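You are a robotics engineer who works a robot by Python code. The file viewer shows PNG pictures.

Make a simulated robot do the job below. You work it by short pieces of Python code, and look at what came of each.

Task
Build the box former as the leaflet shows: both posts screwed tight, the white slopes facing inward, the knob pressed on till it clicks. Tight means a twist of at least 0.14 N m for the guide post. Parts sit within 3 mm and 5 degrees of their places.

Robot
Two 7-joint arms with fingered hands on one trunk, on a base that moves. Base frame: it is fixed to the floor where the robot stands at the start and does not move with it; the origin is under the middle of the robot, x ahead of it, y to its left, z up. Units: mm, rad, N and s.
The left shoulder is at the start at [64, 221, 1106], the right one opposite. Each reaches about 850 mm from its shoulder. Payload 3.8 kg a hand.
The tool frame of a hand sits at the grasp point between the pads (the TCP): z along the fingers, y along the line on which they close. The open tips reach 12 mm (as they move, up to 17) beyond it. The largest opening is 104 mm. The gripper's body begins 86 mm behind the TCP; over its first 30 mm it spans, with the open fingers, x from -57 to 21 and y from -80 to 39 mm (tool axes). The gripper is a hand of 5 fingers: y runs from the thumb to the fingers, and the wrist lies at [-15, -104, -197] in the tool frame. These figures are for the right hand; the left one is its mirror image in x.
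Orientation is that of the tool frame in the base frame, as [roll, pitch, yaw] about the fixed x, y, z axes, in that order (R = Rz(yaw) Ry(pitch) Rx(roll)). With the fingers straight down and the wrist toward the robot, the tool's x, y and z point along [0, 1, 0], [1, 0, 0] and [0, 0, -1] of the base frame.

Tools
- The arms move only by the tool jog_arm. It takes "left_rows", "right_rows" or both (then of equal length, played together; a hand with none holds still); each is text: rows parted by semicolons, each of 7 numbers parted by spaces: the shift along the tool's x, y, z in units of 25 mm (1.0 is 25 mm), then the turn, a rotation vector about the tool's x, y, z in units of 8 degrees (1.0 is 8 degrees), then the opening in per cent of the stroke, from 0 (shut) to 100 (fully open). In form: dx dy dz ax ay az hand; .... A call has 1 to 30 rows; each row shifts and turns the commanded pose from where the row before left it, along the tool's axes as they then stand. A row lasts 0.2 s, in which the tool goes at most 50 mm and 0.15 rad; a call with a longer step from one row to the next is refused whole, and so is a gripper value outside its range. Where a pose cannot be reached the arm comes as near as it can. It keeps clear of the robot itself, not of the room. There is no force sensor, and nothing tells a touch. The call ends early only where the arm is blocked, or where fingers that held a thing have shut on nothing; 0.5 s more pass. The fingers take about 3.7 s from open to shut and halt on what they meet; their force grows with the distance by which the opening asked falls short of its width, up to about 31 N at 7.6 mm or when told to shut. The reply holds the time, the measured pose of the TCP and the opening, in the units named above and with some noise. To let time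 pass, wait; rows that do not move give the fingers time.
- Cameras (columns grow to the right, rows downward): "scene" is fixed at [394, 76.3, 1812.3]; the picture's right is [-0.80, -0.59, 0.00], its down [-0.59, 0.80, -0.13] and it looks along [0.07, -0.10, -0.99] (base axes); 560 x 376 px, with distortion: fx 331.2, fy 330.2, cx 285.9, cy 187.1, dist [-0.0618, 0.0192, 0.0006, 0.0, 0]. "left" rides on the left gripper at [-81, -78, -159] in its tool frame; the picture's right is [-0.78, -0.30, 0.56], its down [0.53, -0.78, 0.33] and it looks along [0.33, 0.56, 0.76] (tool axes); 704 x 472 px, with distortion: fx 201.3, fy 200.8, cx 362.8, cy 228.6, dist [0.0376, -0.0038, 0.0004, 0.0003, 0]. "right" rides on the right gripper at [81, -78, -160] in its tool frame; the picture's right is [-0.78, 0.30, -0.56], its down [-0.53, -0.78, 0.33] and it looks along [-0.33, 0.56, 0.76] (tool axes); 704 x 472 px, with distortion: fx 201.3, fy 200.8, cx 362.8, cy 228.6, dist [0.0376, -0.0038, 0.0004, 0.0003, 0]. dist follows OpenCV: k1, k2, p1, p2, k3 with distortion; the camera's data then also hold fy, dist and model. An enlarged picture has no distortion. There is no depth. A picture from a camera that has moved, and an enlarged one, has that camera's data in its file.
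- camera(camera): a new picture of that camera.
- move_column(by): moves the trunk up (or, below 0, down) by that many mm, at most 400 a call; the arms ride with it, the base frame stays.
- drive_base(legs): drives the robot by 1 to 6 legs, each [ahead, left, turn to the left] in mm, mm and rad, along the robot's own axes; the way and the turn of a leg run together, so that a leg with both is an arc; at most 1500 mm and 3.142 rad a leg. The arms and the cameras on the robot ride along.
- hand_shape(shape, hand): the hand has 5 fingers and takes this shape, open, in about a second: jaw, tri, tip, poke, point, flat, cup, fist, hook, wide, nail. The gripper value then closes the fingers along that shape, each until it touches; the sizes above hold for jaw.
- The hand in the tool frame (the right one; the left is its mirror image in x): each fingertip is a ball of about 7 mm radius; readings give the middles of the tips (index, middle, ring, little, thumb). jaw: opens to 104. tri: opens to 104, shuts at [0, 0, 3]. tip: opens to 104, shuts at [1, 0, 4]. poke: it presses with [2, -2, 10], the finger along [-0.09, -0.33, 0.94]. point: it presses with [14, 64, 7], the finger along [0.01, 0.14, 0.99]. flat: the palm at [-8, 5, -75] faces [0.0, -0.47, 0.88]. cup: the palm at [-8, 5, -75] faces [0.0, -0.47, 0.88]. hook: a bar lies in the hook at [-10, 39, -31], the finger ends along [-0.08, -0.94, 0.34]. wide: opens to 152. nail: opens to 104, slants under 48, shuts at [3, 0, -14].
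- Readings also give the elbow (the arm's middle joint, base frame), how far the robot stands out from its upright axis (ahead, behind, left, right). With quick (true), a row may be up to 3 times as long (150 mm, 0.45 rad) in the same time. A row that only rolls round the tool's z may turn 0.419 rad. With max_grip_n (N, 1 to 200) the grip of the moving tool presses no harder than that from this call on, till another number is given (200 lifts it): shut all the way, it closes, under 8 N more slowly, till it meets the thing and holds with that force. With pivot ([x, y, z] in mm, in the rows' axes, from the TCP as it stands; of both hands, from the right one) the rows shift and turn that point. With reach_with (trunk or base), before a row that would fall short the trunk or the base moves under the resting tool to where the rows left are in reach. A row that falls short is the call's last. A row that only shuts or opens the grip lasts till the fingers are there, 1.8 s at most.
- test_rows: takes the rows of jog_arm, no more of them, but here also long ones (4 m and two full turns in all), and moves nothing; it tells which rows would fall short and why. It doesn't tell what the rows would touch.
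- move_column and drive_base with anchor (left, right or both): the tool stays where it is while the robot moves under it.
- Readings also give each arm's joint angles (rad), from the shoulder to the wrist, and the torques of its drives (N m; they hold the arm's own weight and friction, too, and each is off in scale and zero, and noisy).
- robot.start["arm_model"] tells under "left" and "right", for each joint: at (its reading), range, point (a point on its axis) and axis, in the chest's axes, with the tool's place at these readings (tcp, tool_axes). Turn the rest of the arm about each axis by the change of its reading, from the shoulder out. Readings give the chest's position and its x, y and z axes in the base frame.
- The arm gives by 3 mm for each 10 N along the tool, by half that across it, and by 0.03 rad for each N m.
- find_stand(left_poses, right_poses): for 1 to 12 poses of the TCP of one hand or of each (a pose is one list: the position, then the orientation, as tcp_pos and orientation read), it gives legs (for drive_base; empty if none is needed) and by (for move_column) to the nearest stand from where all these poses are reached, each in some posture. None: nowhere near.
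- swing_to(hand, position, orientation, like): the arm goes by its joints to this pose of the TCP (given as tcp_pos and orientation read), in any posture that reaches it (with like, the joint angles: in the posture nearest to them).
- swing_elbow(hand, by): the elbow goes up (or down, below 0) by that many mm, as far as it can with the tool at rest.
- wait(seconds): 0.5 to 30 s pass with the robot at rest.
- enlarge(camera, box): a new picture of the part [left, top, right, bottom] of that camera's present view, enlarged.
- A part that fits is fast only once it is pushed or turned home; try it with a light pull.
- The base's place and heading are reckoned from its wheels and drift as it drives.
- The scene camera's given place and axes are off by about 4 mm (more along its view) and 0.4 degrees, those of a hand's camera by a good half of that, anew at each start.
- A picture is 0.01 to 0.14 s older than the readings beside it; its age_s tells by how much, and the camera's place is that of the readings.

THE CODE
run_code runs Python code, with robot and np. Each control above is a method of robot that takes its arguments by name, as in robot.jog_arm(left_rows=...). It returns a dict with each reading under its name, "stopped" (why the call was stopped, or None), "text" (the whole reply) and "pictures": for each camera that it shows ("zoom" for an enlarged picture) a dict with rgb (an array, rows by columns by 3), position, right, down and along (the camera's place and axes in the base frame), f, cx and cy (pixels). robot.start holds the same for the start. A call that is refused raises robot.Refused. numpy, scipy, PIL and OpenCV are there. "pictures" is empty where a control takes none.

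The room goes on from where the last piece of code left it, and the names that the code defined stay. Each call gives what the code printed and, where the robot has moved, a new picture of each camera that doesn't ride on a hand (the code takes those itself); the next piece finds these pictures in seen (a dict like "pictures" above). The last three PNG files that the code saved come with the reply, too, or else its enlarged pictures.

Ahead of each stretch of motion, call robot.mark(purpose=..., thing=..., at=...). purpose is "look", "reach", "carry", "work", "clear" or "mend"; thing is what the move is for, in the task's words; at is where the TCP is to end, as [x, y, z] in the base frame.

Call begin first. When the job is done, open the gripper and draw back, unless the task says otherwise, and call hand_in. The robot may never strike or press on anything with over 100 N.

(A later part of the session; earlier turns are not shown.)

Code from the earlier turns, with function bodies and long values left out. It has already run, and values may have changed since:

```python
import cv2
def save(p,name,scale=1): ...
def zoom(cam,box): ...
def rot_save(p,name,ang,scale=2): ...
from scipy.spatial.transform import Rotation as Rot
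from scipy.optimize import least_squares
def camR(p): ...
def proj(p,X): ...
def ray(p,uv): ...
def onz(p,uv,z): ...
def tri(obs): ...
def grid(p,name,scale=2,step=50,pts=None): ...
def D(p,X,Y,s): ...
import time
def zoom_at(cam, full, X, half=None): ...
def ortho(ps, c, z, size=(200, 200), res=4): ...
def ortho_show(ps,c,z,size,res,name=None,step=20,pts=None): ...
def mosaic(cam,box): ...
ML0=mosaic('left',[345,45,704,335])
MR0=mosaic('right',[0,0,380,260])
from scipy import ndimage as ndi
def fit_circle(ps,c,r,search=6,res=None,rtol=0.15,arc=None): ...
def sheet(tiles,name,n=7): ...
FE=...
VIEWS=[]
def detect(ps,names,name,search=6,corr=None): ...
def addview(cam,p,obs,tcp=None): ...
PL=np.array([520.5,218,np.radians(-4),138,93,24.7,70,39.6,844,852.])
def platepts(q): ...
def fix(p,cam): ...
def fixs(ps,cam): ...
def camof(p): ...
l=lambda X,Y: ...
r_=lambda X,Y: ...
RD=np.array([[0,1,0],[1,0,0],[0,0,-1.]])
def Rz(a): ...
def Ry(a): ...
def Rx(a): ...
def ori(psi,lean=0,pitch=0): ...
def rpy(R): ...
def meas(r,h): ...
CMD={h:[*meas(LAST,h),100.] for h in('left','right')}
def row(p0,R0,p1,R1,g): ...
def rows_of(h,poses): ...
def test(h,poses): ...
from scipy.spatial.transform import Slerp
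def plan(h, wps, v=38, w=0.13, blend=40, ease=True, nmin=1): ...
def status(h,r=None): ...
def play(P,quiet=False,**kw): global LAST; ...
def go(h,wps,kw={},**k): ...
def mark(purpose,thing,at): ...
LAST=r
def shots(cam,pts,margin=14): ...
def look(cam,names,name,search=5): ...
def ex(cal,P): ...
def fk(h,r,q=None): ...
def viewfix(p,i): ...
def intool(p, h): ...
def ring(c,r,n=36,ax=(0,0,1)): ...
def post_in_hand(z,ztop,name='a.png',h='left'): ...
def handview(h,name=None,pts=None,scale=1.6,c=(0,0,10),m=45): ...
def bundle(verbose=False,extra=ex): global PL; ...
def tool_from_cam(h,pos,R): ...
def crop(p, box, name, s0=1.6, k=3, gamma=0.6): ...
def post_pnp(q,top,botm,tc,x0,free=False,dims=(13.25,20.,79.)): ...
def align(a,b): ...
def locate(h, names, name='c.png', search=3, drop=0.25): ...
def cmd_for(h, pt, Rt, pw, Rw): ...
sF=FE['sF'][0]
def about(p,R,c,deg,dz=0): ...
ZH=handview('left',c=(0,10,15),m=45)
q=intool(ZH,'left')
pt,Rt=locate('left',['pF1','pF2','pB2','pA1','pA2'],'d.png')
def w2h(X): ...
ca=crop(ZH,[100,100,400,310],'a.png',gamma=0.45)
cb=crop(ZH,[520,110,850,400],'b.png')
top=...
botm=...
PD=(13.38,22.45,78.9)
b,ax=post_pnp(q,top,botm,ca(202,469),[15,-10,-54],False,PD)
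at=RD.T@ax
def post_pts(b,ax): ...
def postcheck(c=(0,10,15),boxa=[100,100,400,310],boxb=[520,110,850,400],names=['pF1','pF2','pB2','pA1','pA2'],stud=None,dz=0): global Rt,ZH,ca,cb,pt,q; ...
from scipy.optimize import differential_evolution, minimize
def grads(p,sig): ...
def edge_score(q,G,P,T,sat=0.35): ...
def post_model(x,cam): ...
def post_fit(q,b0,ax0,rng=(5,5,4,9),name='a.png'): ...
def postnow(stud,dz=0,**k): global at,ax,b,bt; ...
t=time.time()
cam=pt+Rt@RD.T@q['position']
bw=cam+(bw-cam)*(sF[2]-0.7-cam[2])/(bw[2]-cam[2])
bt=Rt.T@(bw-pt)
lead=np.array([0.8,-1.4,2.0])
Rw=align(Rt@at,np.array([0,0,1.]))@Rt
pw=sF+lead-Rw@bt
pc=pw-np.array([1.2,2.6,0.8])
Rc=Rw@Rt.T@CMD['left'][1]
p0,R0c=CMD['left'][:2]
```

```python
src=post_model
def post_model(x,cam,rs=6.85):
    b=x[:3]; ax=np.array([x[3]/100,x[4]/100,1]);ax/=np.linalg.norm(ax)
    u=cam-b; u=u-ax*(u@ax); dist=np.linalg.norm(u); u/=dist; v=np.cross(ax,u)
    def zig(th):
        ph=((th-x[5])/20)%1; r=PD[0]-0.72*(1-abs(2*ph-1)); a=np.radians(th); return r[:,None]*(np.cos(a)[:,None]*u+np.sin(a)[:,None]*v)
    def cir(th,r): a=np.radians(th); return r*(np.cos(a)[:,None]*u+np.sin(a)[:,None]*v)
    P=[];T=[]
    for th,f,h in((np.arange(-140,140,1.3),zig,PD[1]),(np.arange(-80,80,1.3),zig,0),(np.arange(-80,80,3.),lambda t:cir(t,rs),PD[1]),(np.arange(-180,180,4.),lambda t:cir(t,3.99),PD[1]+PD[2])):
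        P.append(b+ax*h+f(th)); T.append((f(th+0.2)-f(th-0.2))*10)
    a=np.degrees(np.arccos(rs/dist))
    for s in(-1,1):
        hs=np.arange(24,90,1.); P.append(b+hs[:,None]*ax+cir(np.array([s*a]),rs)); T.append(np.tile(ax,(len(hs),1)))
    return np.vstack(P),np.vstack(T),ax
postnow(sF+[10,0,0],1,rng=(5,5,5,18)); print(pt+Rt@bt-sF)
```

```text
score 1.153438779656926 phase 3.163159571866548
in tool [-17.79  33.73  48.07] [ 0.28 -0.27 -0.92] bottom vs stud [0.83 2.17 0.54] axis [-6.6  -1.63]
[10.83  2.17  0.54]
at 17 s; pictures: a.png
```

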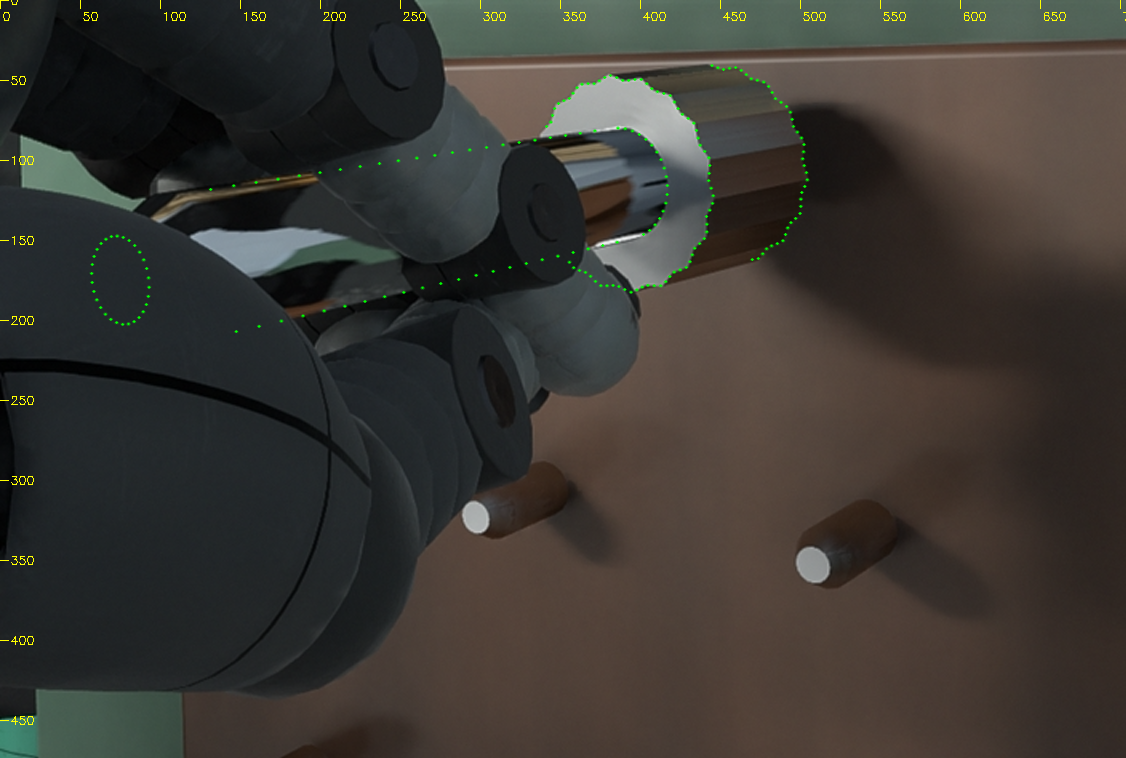

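```python
Rw=align(Rt@at,np.array([0,0,1.]))@Rt; pw=sF+[0,0,2.5]-Rw@bt
pc=pw-np.array([1.5,2.3,0.7]); Rc=Rw@Rt.T@CMD['left'][1]; print(pc,CMD['left'][0])
print(test('left',[(pc,Rc),(pc-[0,0,8],Rc)]+[about(pc-[0,0,8],Rc,sF,-a) for a in range(20,290,20)]))
mark('mend','guide post',pc)
p0,R0c=CMD['left'][:2]; Rm=Slerp([0,1],Rot.from_matrix([R0c,Rc]))(0.5).as_matrix()
r=play({'left':[((p0+pc)/2+[0,0,1.5],Rm,0),(pc,Rc,0)]})
postcheck(boxa=None); postnow(sF,2,rng=(7,7,5,12))
```

```text
[542.6  341.88 893.81] [546.35 342.74 891.94]
every row is in reach
left fingertips at the last pose, as now bent (base frame): [[553.0, 373.0, 880.0], [559.0, 355.0, 887.0], [546.0, 354.0, 954.0], [549.0, 345.0, 964.0], [553.0, 365.0, 886.0]]
left t 18.0 stop None pos [543.3 342.  896.7] err [0.7  0.12 2.89] rot err mrad [-3.73  1.58  1.41] w 0.0
   q [2.091, 0.74, -2.131, 1.166, 1.873, -1.824, 2.32] tau [16.33, -2.95, 6.3, -3.35, -0.24, -0.82, -0.17] elbow [286.2, 398.0, 1163.1] chest [26.8, -0.6, 1112.4]
   tips [[-9.6, 2.0, 3.2], [9.9, 1.8, 3.1], [24.3, -3.8, -64.5], [36.5, -6.0, -70.8], [-0.7, 3.7, -1.3]]
used ['pF1', 'pF2', 'pB2', 'pA1', 'pA2'] res [0.02 0.01 0.02 0.04 0.07] shift vs reading [ 1.12  1.66 -0.26 -0.29 -1.19  0.96]
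visual tcp [544.97 343.57 895.56] vs cmd [2.36 1.68 1.75] [-2.12  1.11  1.62]
score 1.29809460577355 phase 4.651710420302038
in tool [-16.14  34.29  48.12] [ 0.26 -0.27 -0.93] bottom vs stud [-0.98 -1.2   3.74] axis [1.33 0.46]
at 18 s; pictures: scene, d.png, c.png, a.png
```

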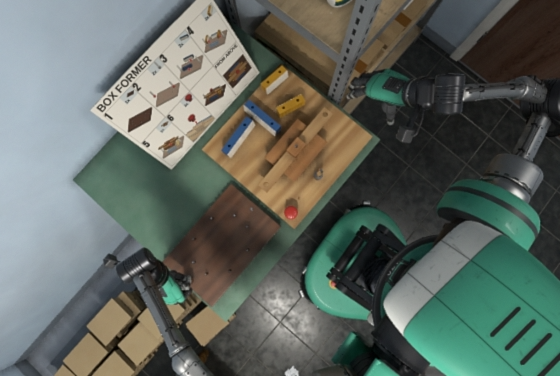

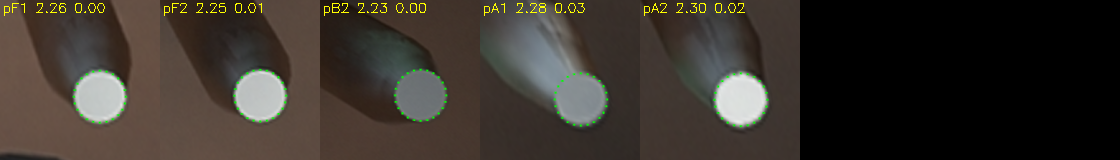

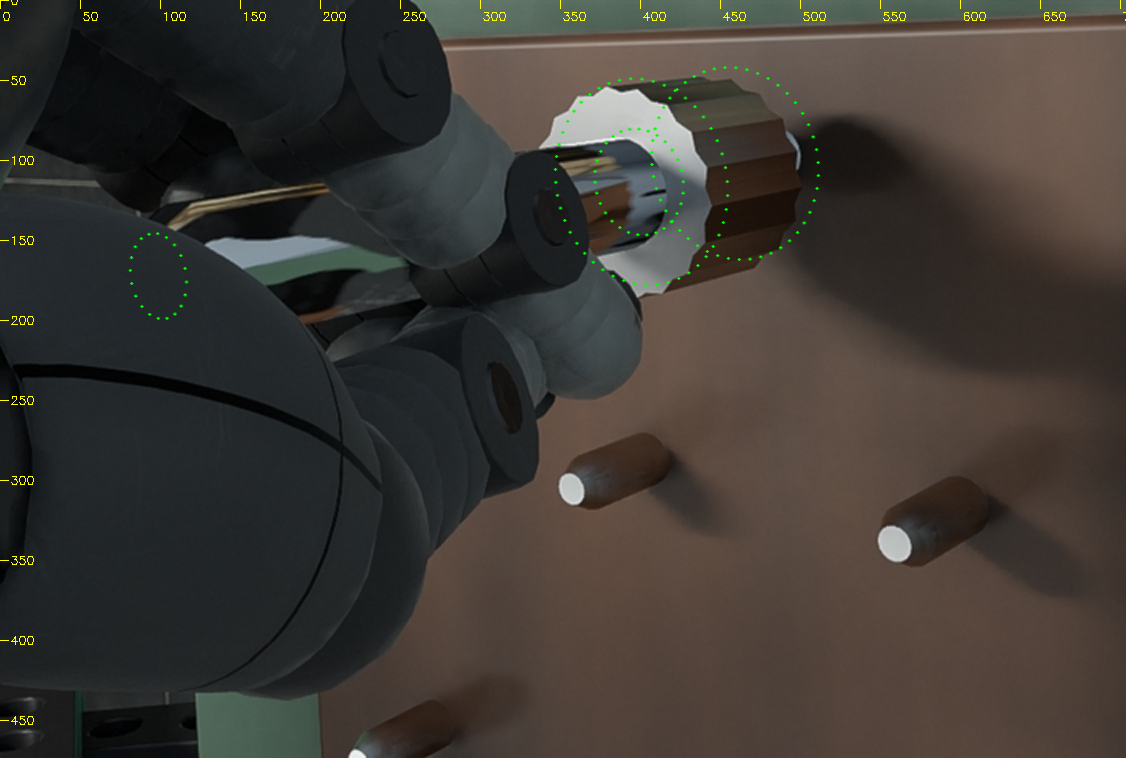

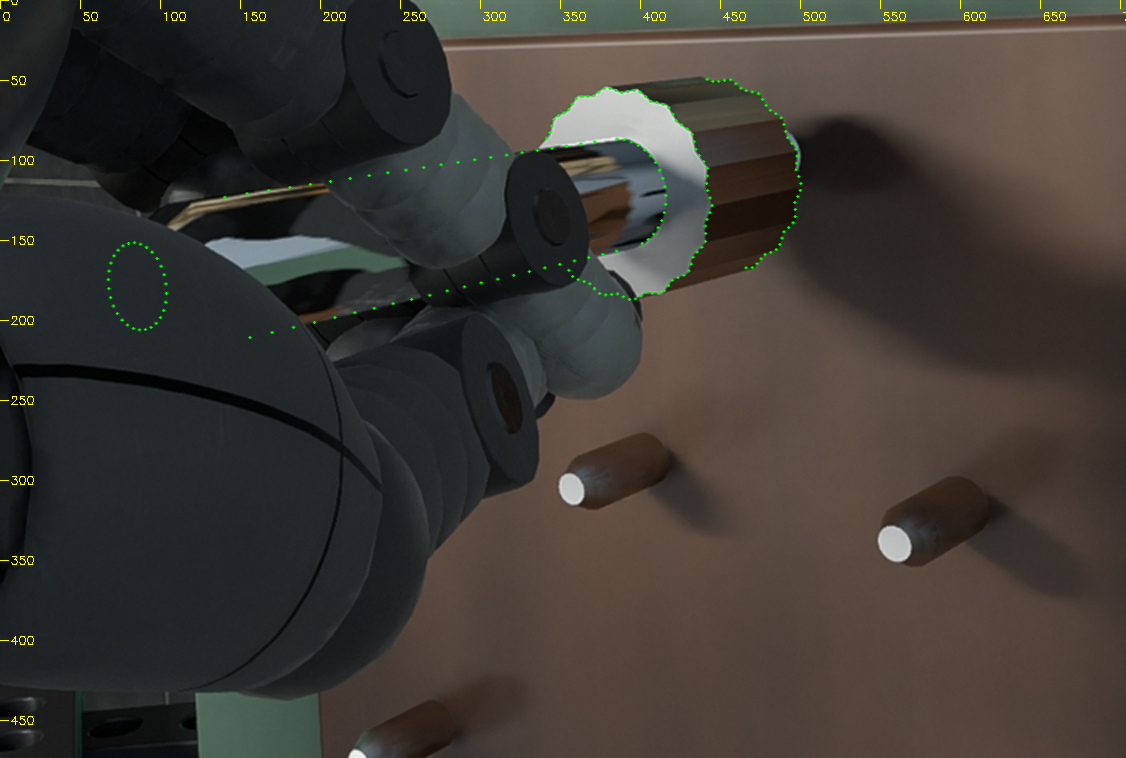

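```python
p0,Rc=CMD['left'][:2]; d=np.array([1.2,1.0,0])
mark('mend','guide post',p0+d-[0,0,7])
r=play({'left':[(p0+d-[0,0,1.5],Rc,0),(p0+d-[0,0,4],Rc,0),(p0+d-[0,0,7],Rc,0)]})
postcheck(boxa=None); postnow(sF,-2,rng=(6,6,5,12))
```

```text
left t 19.4 stop None pos [544.6 343.4 889.3] err [0.8  0.52 2.49] rot err mrad [-3.27  0.69  1.41] w 0.0
   q [2.077, 0.742, -2.131, 1.162, 1.864, -1.81, 2.318] tau [16.75, -2.25, 6.33, -2.92, -0.36, -0.84, -0.11] elbow [291.7, 403.0, 1160.0] chest [26.5, -0.4, 1112.5]
   tips [[-9.6, 2.0, 3.2], [9.9, 1.8, 3.1], [24.3, -3.8, -64.5], [36.5, -6.0, -70.8], [-0.7, 3.7, -1.3]]
used ['pF1', 'pF2', 'pB2', 'pA1', 'pA2'] res [0.02 0.03 0.02 0.02 0.03] shift vs reading [ 0.    1.29 -0.37  0.87  0.23  0.8 ]
visual tcp [545.18 345.69 888.66] vs cmd [1.38 2.8  1.85] [-2.45 -1.69  2.23]
score 1.2119582293594653 phase 4.935896550907116
in tool [-16.16  33.89  47.95] [ 0.26 -0.27 -0.93] bottom vs stud [-0.37  0.63 -2.94] axis [1.01 0.72]
at 19 s; pictures: scene, d.png, c.png, a.png
```

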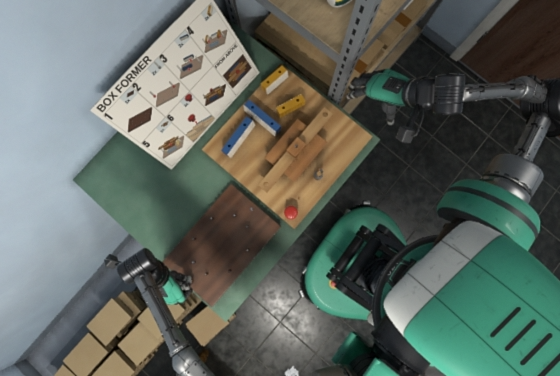

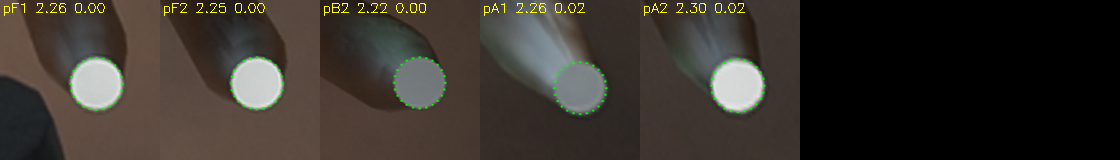

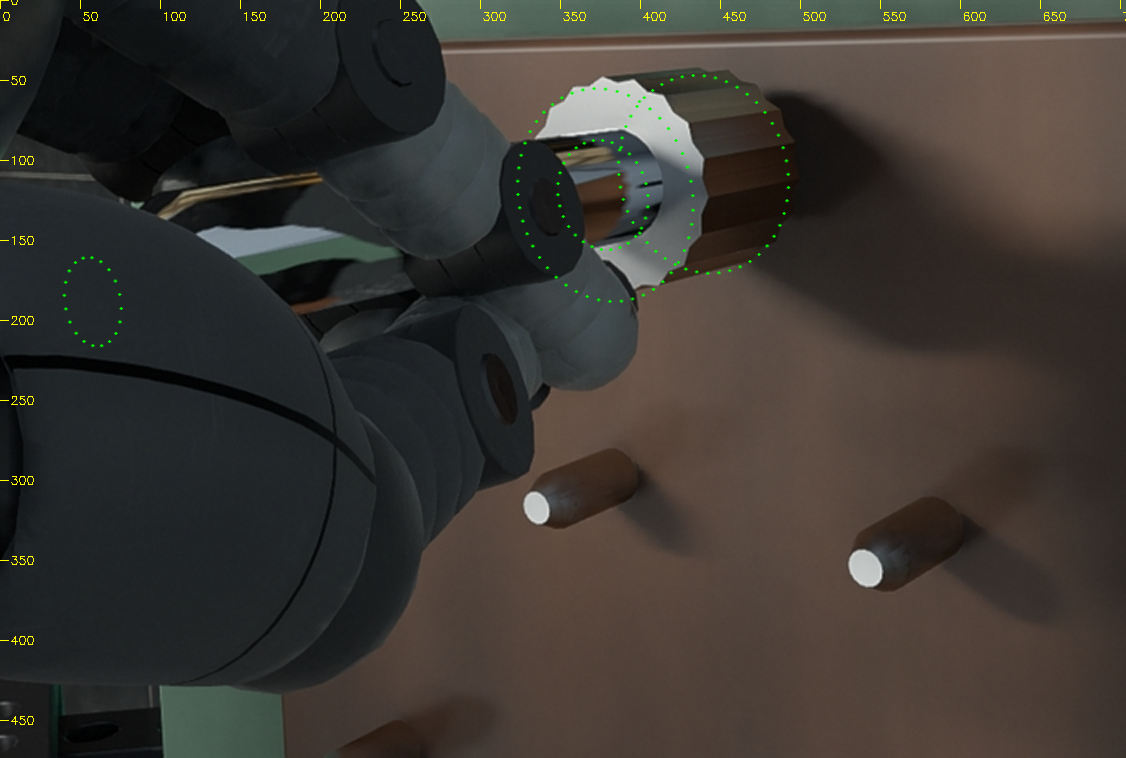

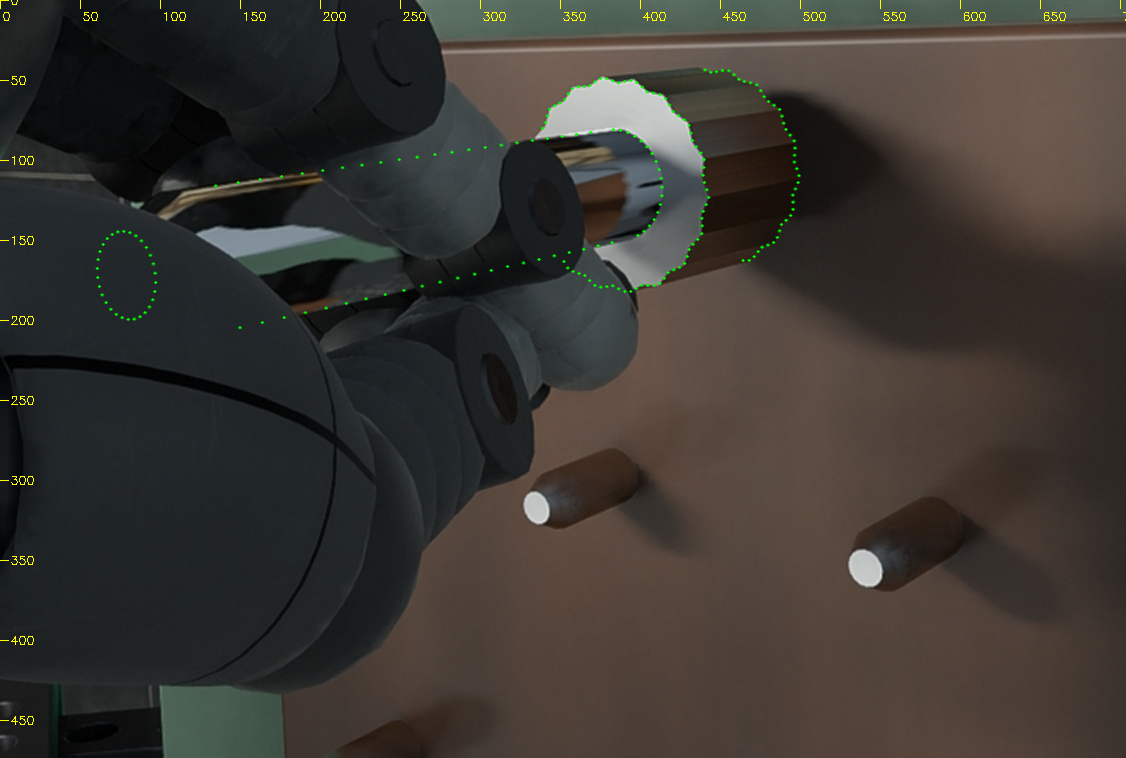

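```python
p0,Rc=CMD['left'][:2]; d=np.array([-0.2,-0.6,0])
mark('work','guide post',p0+d-[0,0,5])
r=play({'left':[(p0+d-[0,0,2.5],Rc,0),(p0+d-[0,0,5],Rc,0)]})
postcheck(boxa=None); postnow(sF,-6,rng=(4,4,5,10))
```

```text
left t 20.1 stop None pos [542.9 343.2 882.7] err [-0.7   0.92  0.89] rot err mrad [-3.27  0.69  1.41] w 0.0
   q [2.066, 0.742, -2.129, 1.164, 1.862, -1.801, 2.323] tau [16.73, -2.73, 5.68, -4.14, -0.63, -0.94, -0.08] elbow [290.7, 401.3, 1160.7] chest [26.5, -0.6, 1112.5]
   tips [[-9.6, 2.0, 3.2], [9.9, 1.8, 3.1], [24.3, -3.8, -64.5], [36.5, -6.0, -70.8], [-0.7, 3.7, -1.3]]
used ['pF1', 'pF2', 'pB2', 'pA1', 'pA2'] res [0.   0.04 0.03 0.03 0.05] shift vs reading [ 0.35  2.65 -1.01 -0.27 -0.03 -1.3 ]
visual tcp [544.83 344.53 882.8 ] vs cmd [1.23 2.25 0.99] [-2.22 -0.19  1.86]
score 1.1982163168168924 phase 4.137773039966205
in tool [-16.69  34.09  47.73] [ 0.27 -0.28 -0.92] bottom vs stud [-0.43 -0.03 -8.78] axis [ 0.77 -0.01]
at 20 s; pictures: scene, d.png, c.png, a.png
```

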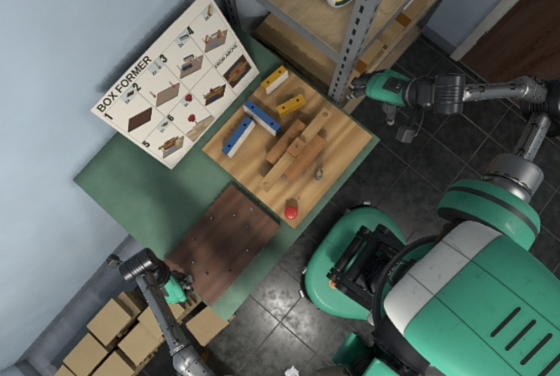

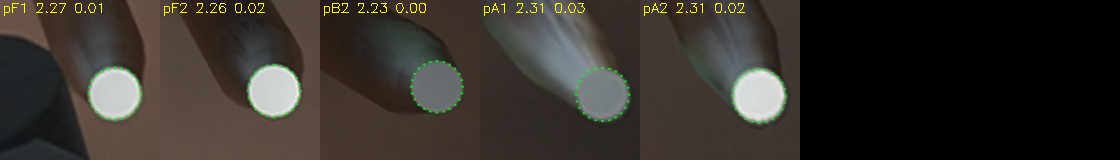

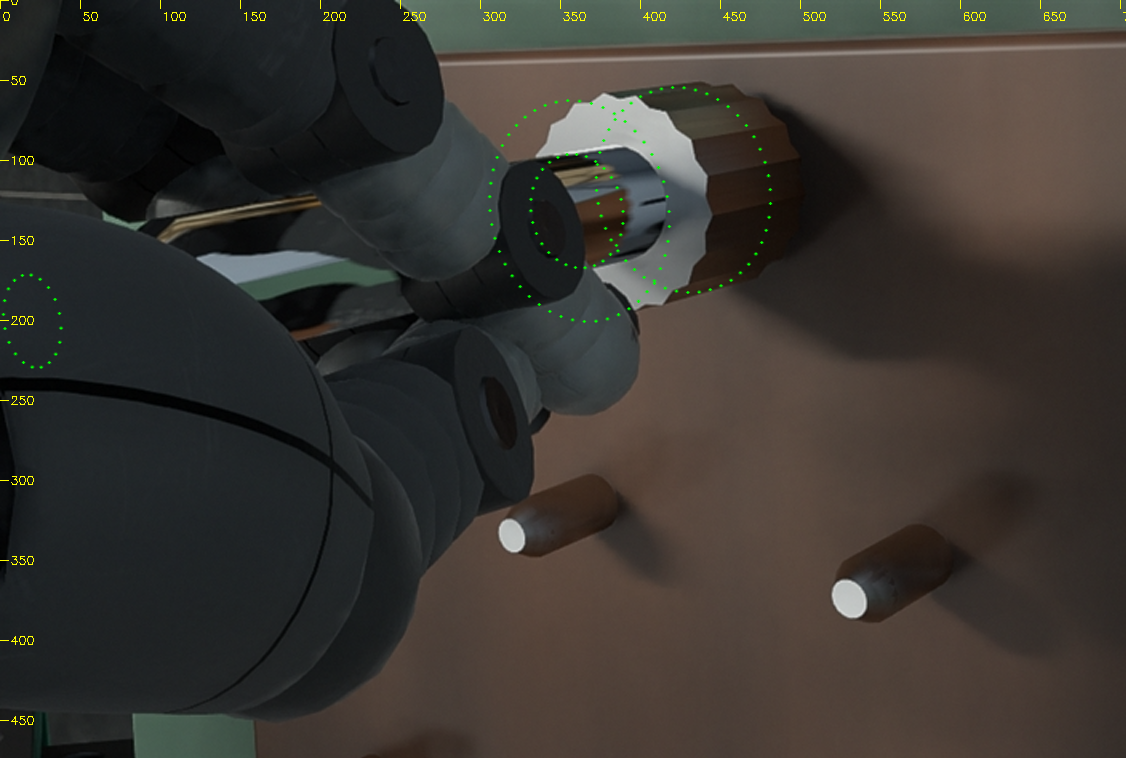

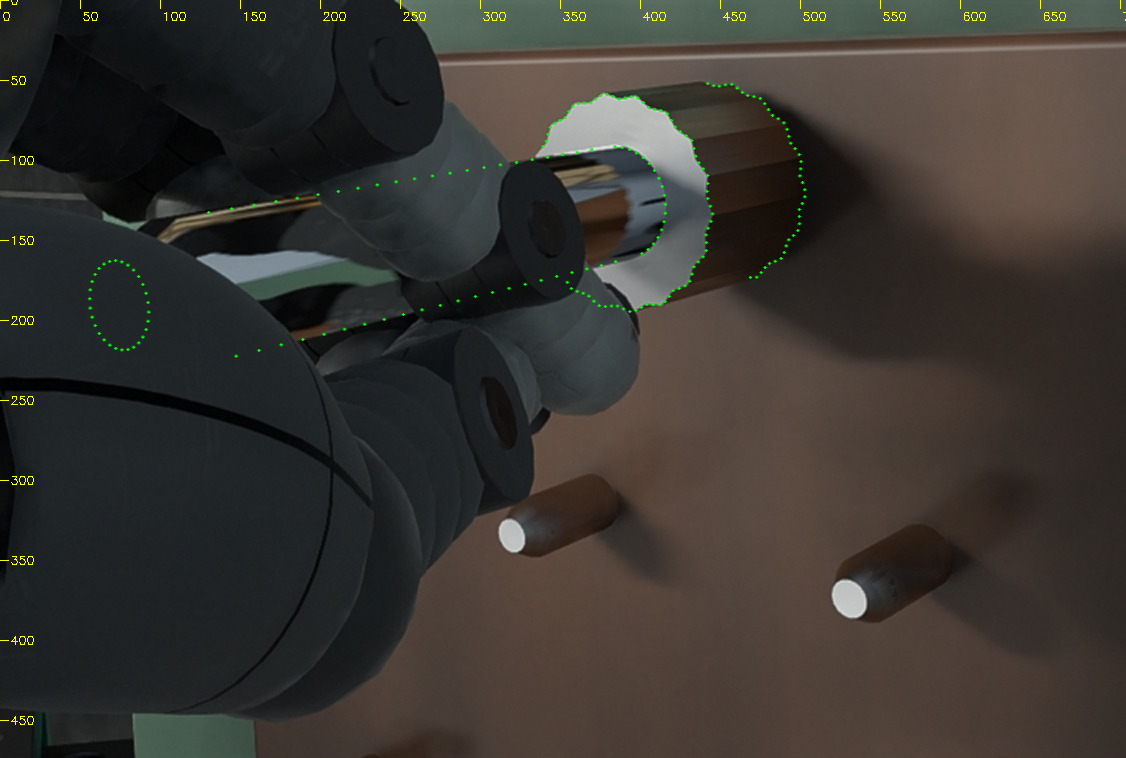

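```python
def screw_rows(h,c,deg,dz,g,step=8,pre=None):
    p0,R0c=CMD[h][:2]; out=[]
    if pre is not None: p0=p0+pre; out.append((p0,R0c,g))
    n=int(np.ceil(abs(deg)/step))+1; wt=np.ones(n); wt[0]=wt[-1]=0.5; u=np.cumsum(wt)/wt.sum()
    return out+[(*about(p0,R0c,c,deg*t,dz*t),g) for t in u]
cF=sF-[0.7,1.4,0]
P=screw_rows('left',cF,-100,-1,0,pre=np.array([0,0,-2.]))
mark('work','guide post',P[-1][0])
r=play({'left':P})
ALLP=['pF1','pF2','pB2','pB1','pA1','pA2','pN1','pN2']
postcheck(boxa=None,names=ALLP,dz=-9); postnow(sF,-10,rng=(3,3,5,8))
```

```text
left t 23.6 stop None pos [517.8 356.3 882.4] err [ 0.97 -0.13  3.59] rot err mrad [-0.17 -2.39 -1.84] w 0.0
   q [2.211, 1.093, -2.143, 1.81, 1.265, -1.386, 0.99] tau [9.34, -2.95, 5.6, 0.03, 0.56, -0.77, -0.26] elbow [212.9, 467.2, 1160.7] chest [25.5, -1.5, 1113.6]
   tips [[-9.6, 2.0, 3.2], [9.9, 1.8, 3.1], [24.3, -3.8, -64.5], [36.5, -6.0, -70.8], [-0.7, 3.7, -1.3]]
used ['pF1', 'pF2', 'pB2', 'pB1', 'pA2'] res [0.03 0.03 0.06 0.07 0.06] shift vs reading [ 0.38  0.12 -0.25 -0.82 -0.57 -0.77]
visual tcp [517.62 356.98 882.25] vs cmd [0.8  0.54 3.44] [ 0.37 -2.26 -1.71]
score 1.0195974257157157 phase 6.864579333902785
in tool [-16.47  34.66  47.82] [ 0.27 -0.27 -0.92] bottom vs stud [ 0.1   0.6  -9.41] axis [-0.14 -0.72]
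at 24 s; pictures: scene, d.png, c.png, a.png
```

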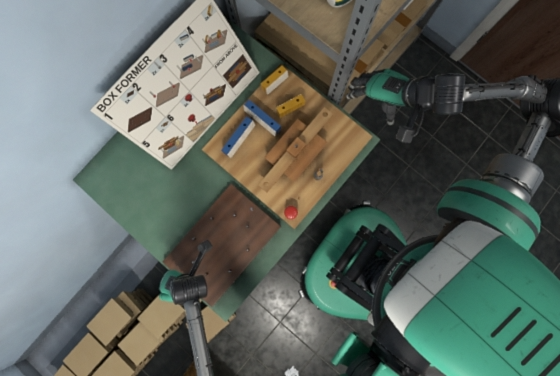

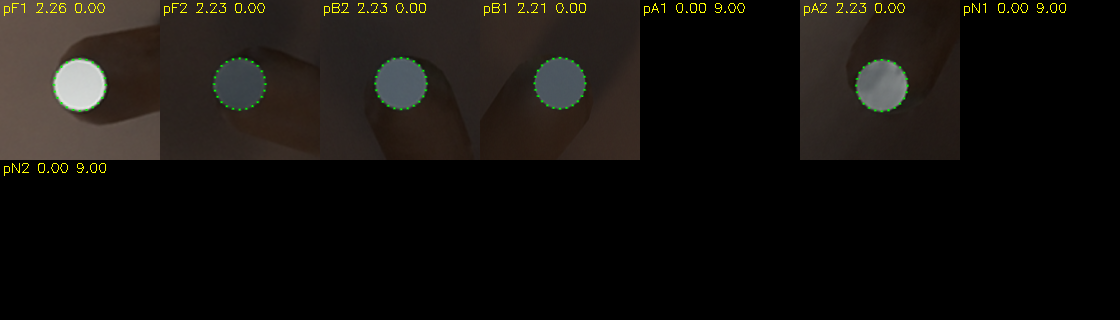

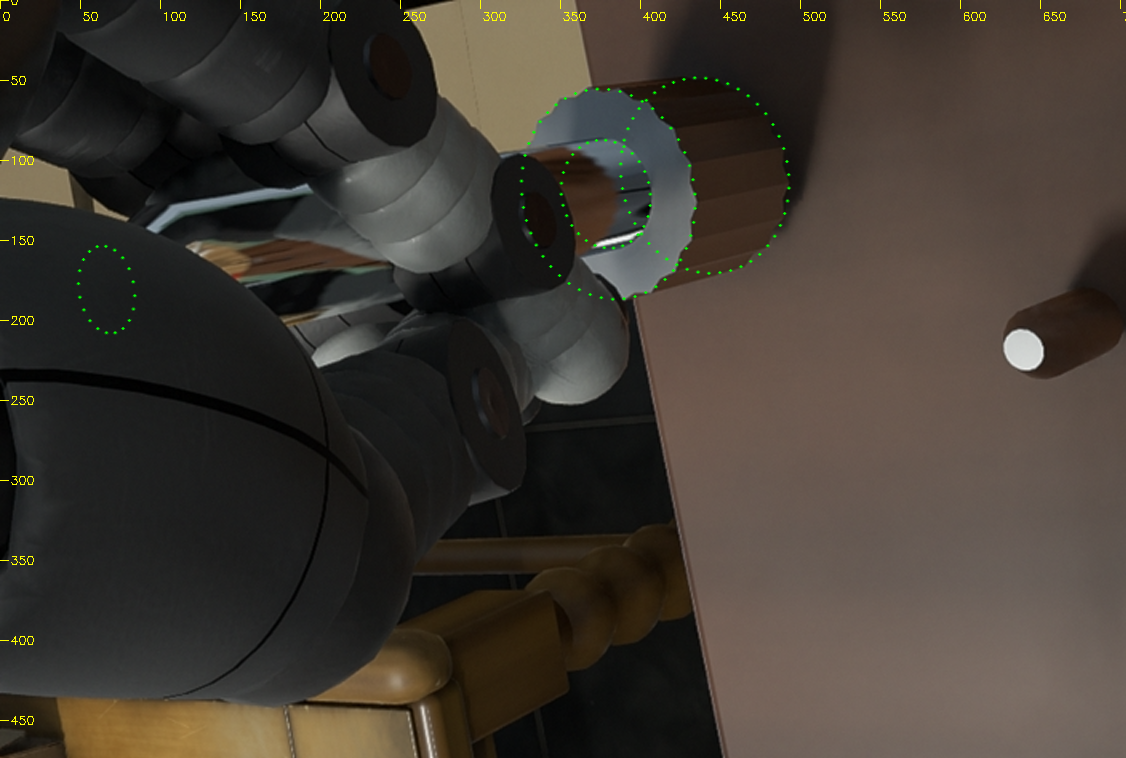

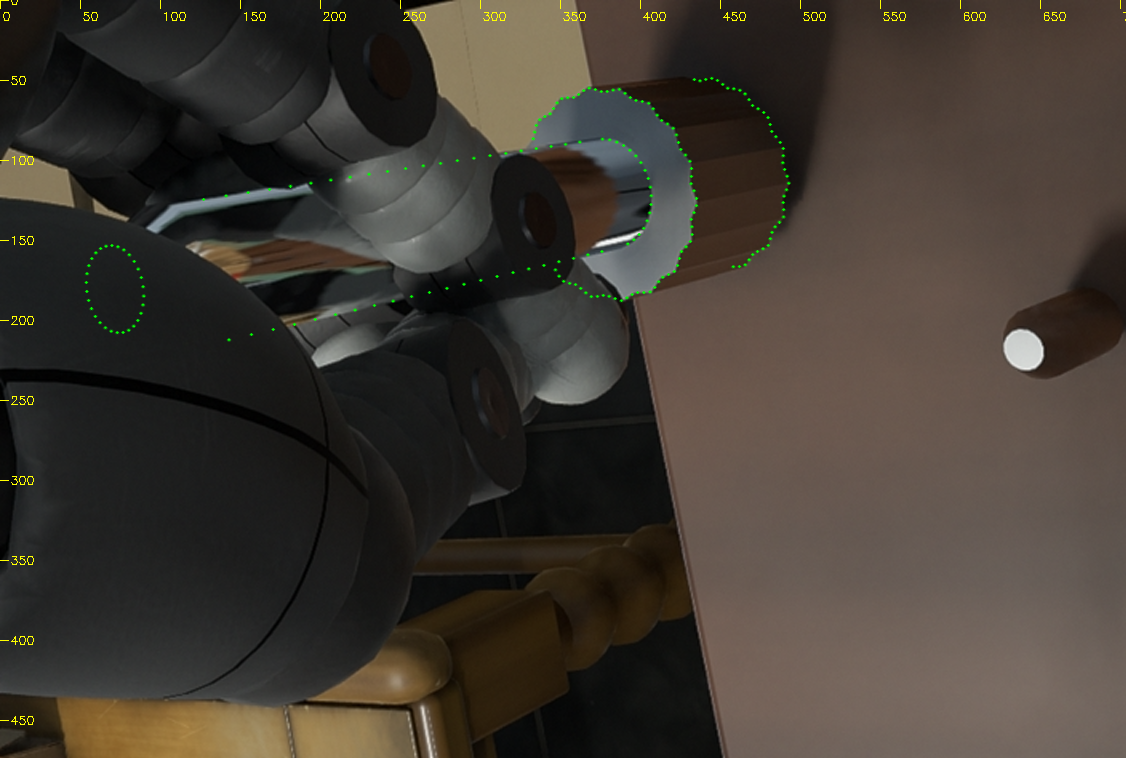

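```python
addview('left',*locate.last,LAST['left_tcp_pos'])
cF=sF-[0.6,0.6,0]
P=screw_rows('left',cF,-170,0,0)
print(test('left',P[1::2]))
mark('work','guide post',P[-1][0])
r=play({'left':P})
postcheck(boxa=None,names=ALLP,dz=-10); postnow(sF,-10,rng=(3,3,5,8))
```

```text
every row is in reach
left fingertips at the last pose, as now bent (base frame): [[548.0, 378.0, 875.0], [558.0, 362.0, 880.0], [545.0, 358.0, 949.0], [550.0, 350.0, 958.0], [550.0, 369.0, 880.0]]
left t 28.6 stop None pos [555.6 367.4 882.7] err [ 1.08 -2.25  3.89] rot err mrad [-3.79 -1.65  5.78] w 0.0
   q [1.974, 0.986, -1.944, 1.164, 2.196, -1.587, -2.588] tau [12.86, -0.71, 5.01, -4.66, -1.68, -0.58, -0.03] elbow [245.7, 450.6, 1133.4] chest [24.1, -1.6, 1112.5]
   tips [[-9.1, 0.6, 4.5], [10.2, 6.4, 5.2], [24.9, -5.9, -62.1], [36.1, -7.3, -67.0], [1.9, -4.6, 0.1]]
used ['pF1', 'pB1', 'pA2'] res [0.11 0.04 0.17] shift vs reading [ 0.51  3.55  0.55  0.05 -6.34  1.03]
visual tcp [555.66 372.26 884.34] vs cmd [1.14 2.61 5.53] [-6.5  -6.43  7.46]
score 0.9990276002168266 phase 3.435301788291282
in tool [-17.61  35.87  48.14] [ 0.27 -0.27 -0.92] bottom vs stud [-0.03  1.18 -8.37] axis [-0.5   1.04]
at 29 s; pictures: scene, d.png, c.png, a.png
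```

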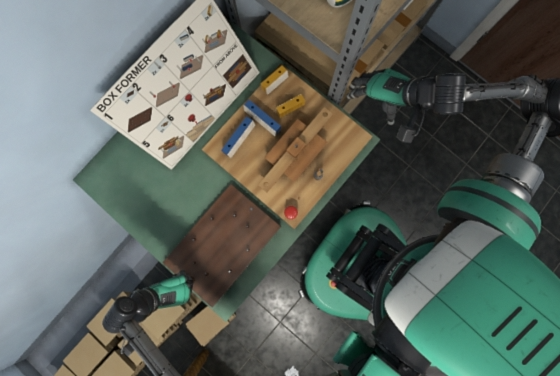

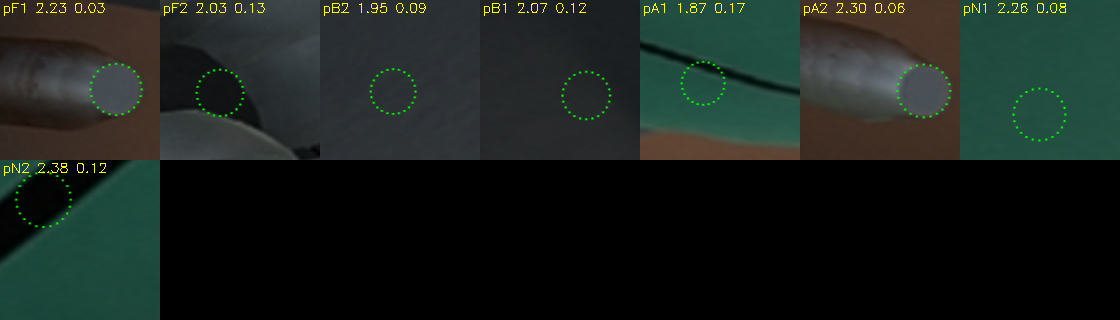

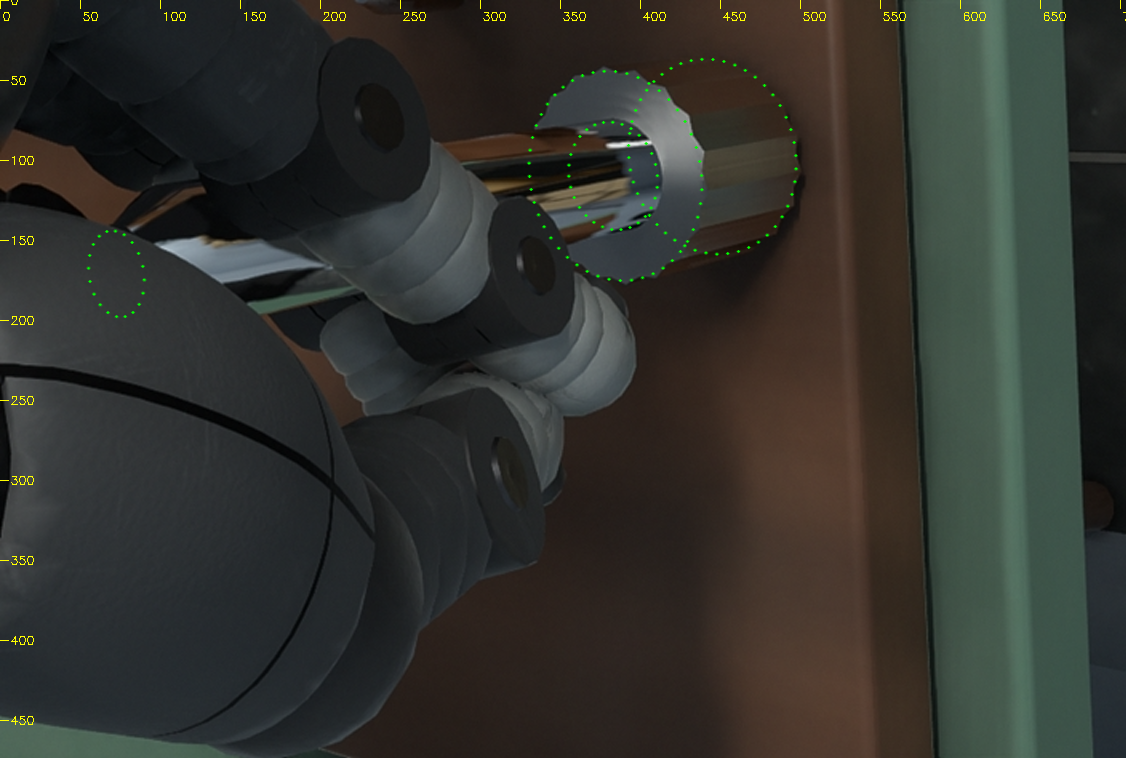

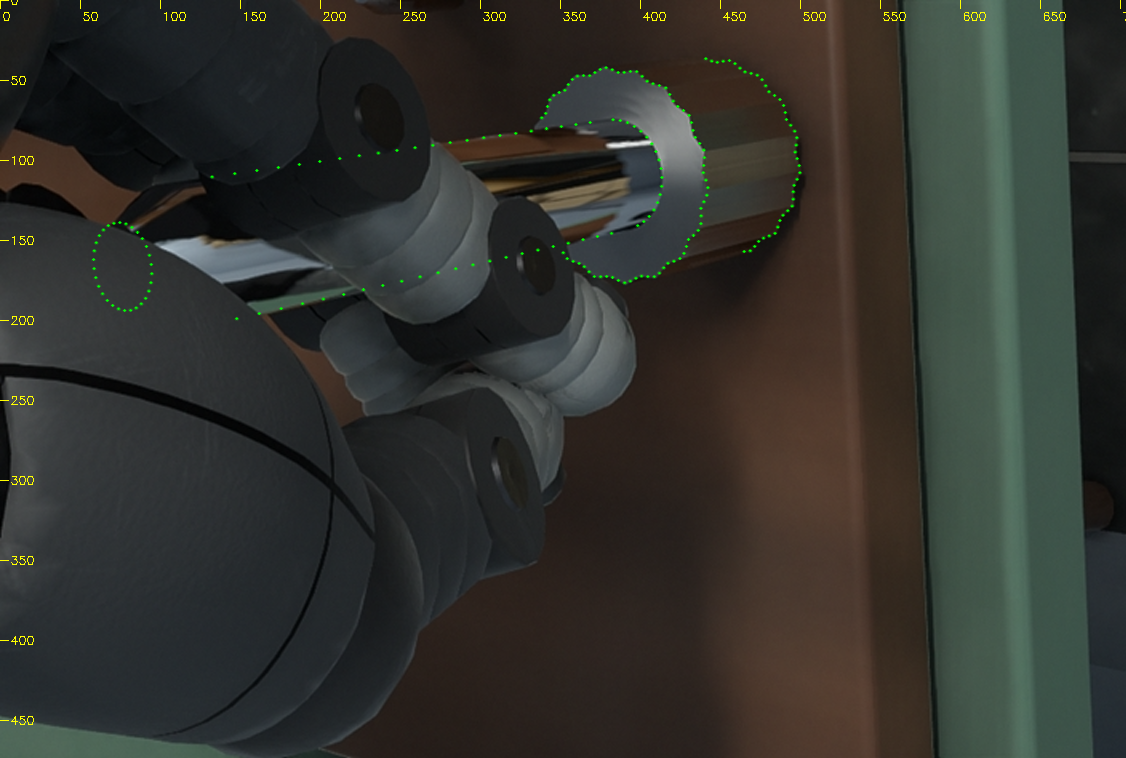

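```python
for k in FE:
    FE[k]=(FE[k][0],{'po':3.98,'ba':7.72,'kp':2.52,'b1':4.42,'b2':4.42,'y1':4.42,'y2':4.42,'sN':3.0,'sF':3.0}.get(k[:2],2.25))
def detect(ps,names,name,search=6):
    out={};tiles=[]; detect.X={}
    for k in names:
        X,rr,err,v=fit_circle(ps,np.array(FE[k][0],float),FE[k][1],search,rtol=0.1)
        ok=X is not None and err<0.075 and abs(rr/FE[k][1]-1)<0.05
        if ok:
            im=ortho(ps,X,X[2],(rr*3,rr*3),30/rr).astype(float); ii,jj=np.indices(im.shape[:2]); d=np.hypot(ii-im.shape[0]/2,jj-im.shape[1]/2)/30
            a=np.sqrt(im[(d>.7)&(d<.9)]+5).mean(0); b_=np.sqrt(im[(d>1.1)&(d<1.3)]+5).mean(0); ok=np.linalg.norm(a-b_)>0.35
        cv2.putText(v,f'{k} {rr:.2f} {err:.2f}',(2,12),0,0.45,(255,255,0) if ok else (255,0,0),1); tiles.append(v)
        if not ok: continue
        d=(X-ps[0]['position'])@camR(ps[0]); out[k]=d/np.linalg.norm(d); detect.X[k]=X
    if name: sheet(tiles,name)
    return out
def plate_check(update=False,name='b.png',search=4):
    global PL
    f,o=look('scene',ALLP,name,search); ks=list(o); X=np.array([detect.X[k] for k in ks])
    s=least_squares(lambda x:(np.array([platepts(np.r_[x,PL[3:]])[k] for k in ks])-X)[:,:2].ravel(),PL[:3],loss='cauchy',f_scale=0.15,x_scale=[1,1,.01])
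    print('plate moved',(s.x-PL[:3])[:2],'deg',np.degrees(s.x[2]-PL[2]),ks,'max res',abs(s.fun).max())
    if update:
        PL=np.r_[s.x,PL[3:]]
        for k,v in platepts(PL).items(): FE[k]=(v,FE[k][1])
plate_check()
pt,Rt=locate('left',['pF1','pA2'],'d.png'); postnow(sF,-10,rng=(3,3,5,8),name='d.png')
tiles=[]
for ps,i in((ML0,1),(MR0,2)):
    ps=[viewfix(p,i) for p in ps]
    for dz in(10,11,12,13):
        c=FE['sN'][0]-[0,0,dz]; tiles.append(ortho_show(ps,c,c[2],(18,18),15,pts=ring(c,4,24)))
sheet(tiles,'a.png',4)
```

```text
plate moved [-0.84  0.77] deg 0.2755946475014276 ['pF1', 'pF2', 'pB2', 'pB1', 'pA1', 'pA2', 'pN1', 'pN2'] max res 0.0902956516682707
used ['pF1', 'pA2'] res [0.04 0.05] shift vs reading [ 0.85  1.82 -1.12  0.75 -0.73 -3.83]
visual tcp [556.02 370.53 882.67] vs cmd [1.5  0.88 3.86] [-5.79 -0.81  2.62]
score 0.999153311332964 phase 3.5490981822194385
in tool [-17.62  35.82  48.08] [ 0.27 -0.27 -0.92] bottom vs stud [-0.03 -0.37 -9.87] axis [-0.18  1.03]
at 29 s; pictures: b.png, d.png, a.png
```

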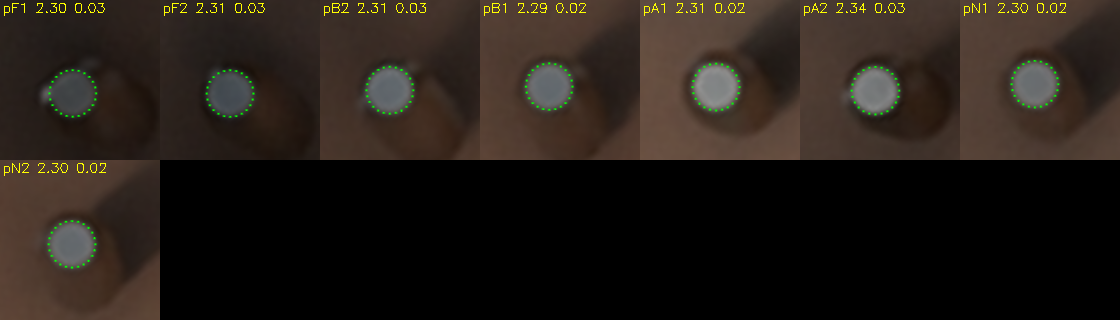

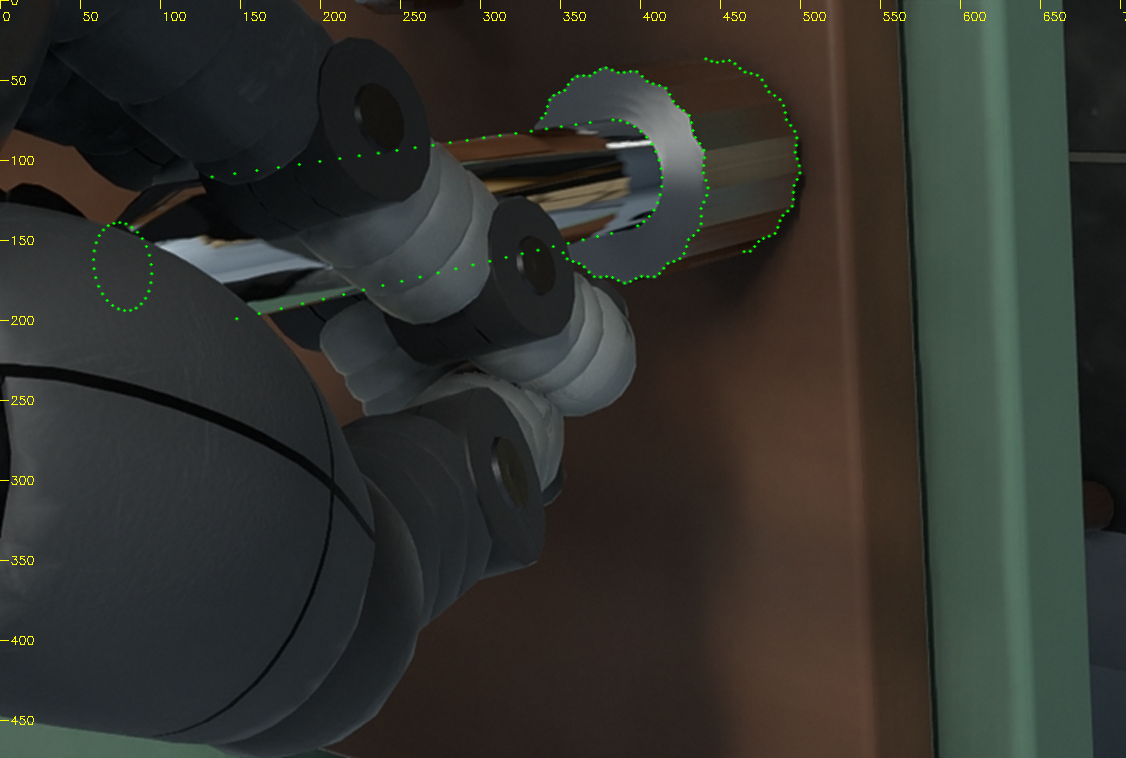

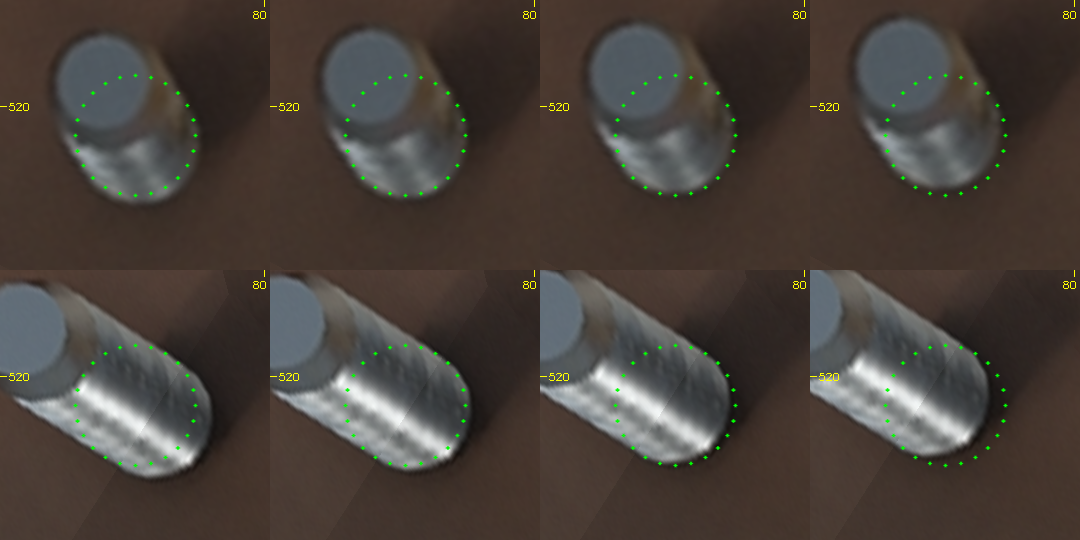

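```python
VIEWS.pop()
PL0=PL.copy(); plate_check(update=True,name=None); sF=FE['sF'][0]; sN=FE['sN'][0]; print(sF,sN)
tgt=np.array([521,176,846.])
W=[(np.array([470,-20,1000.]),ori(45),45),(tgt+[0,0,70],ori(70),12),(tgt,ori(70),3)]
print(test('right',W+[(tgt-[0,0,22],ori(70),3)]))
```

```text
plate moved [-0.84  0.77] deg 0.274604246014119 ['pF1', 'pF2', 'pB2', 'pB1', 'pA1', 'pA2', 'pN1', 'pN2'] max res 0.09851912773569893
[535.36 362.8  833.75] [517.86  89.35 833.75]
right hand would fall short: row 2, 3, 4 (row 2: joint 1, 2 at its end (1 is at the shoulder); short by 147.0 mm and 0.297 rad; another posture of the arm reaches the last pose; with reach_with the robot looks for a place from which the rows are in reach)
right fingertips at the last pose, as now bent (base frame): [[536.0, 233.0, 821.0], [552.0, 228.0, 820.0], [568.0, 222.0, 824.0], [581.0, 215.0, 843.0], [501.0, 121.0, 822.0]]
at 29 s; pictures: scene, 256_zoom.png, 257_zoom.png, 258_zoom.png
```

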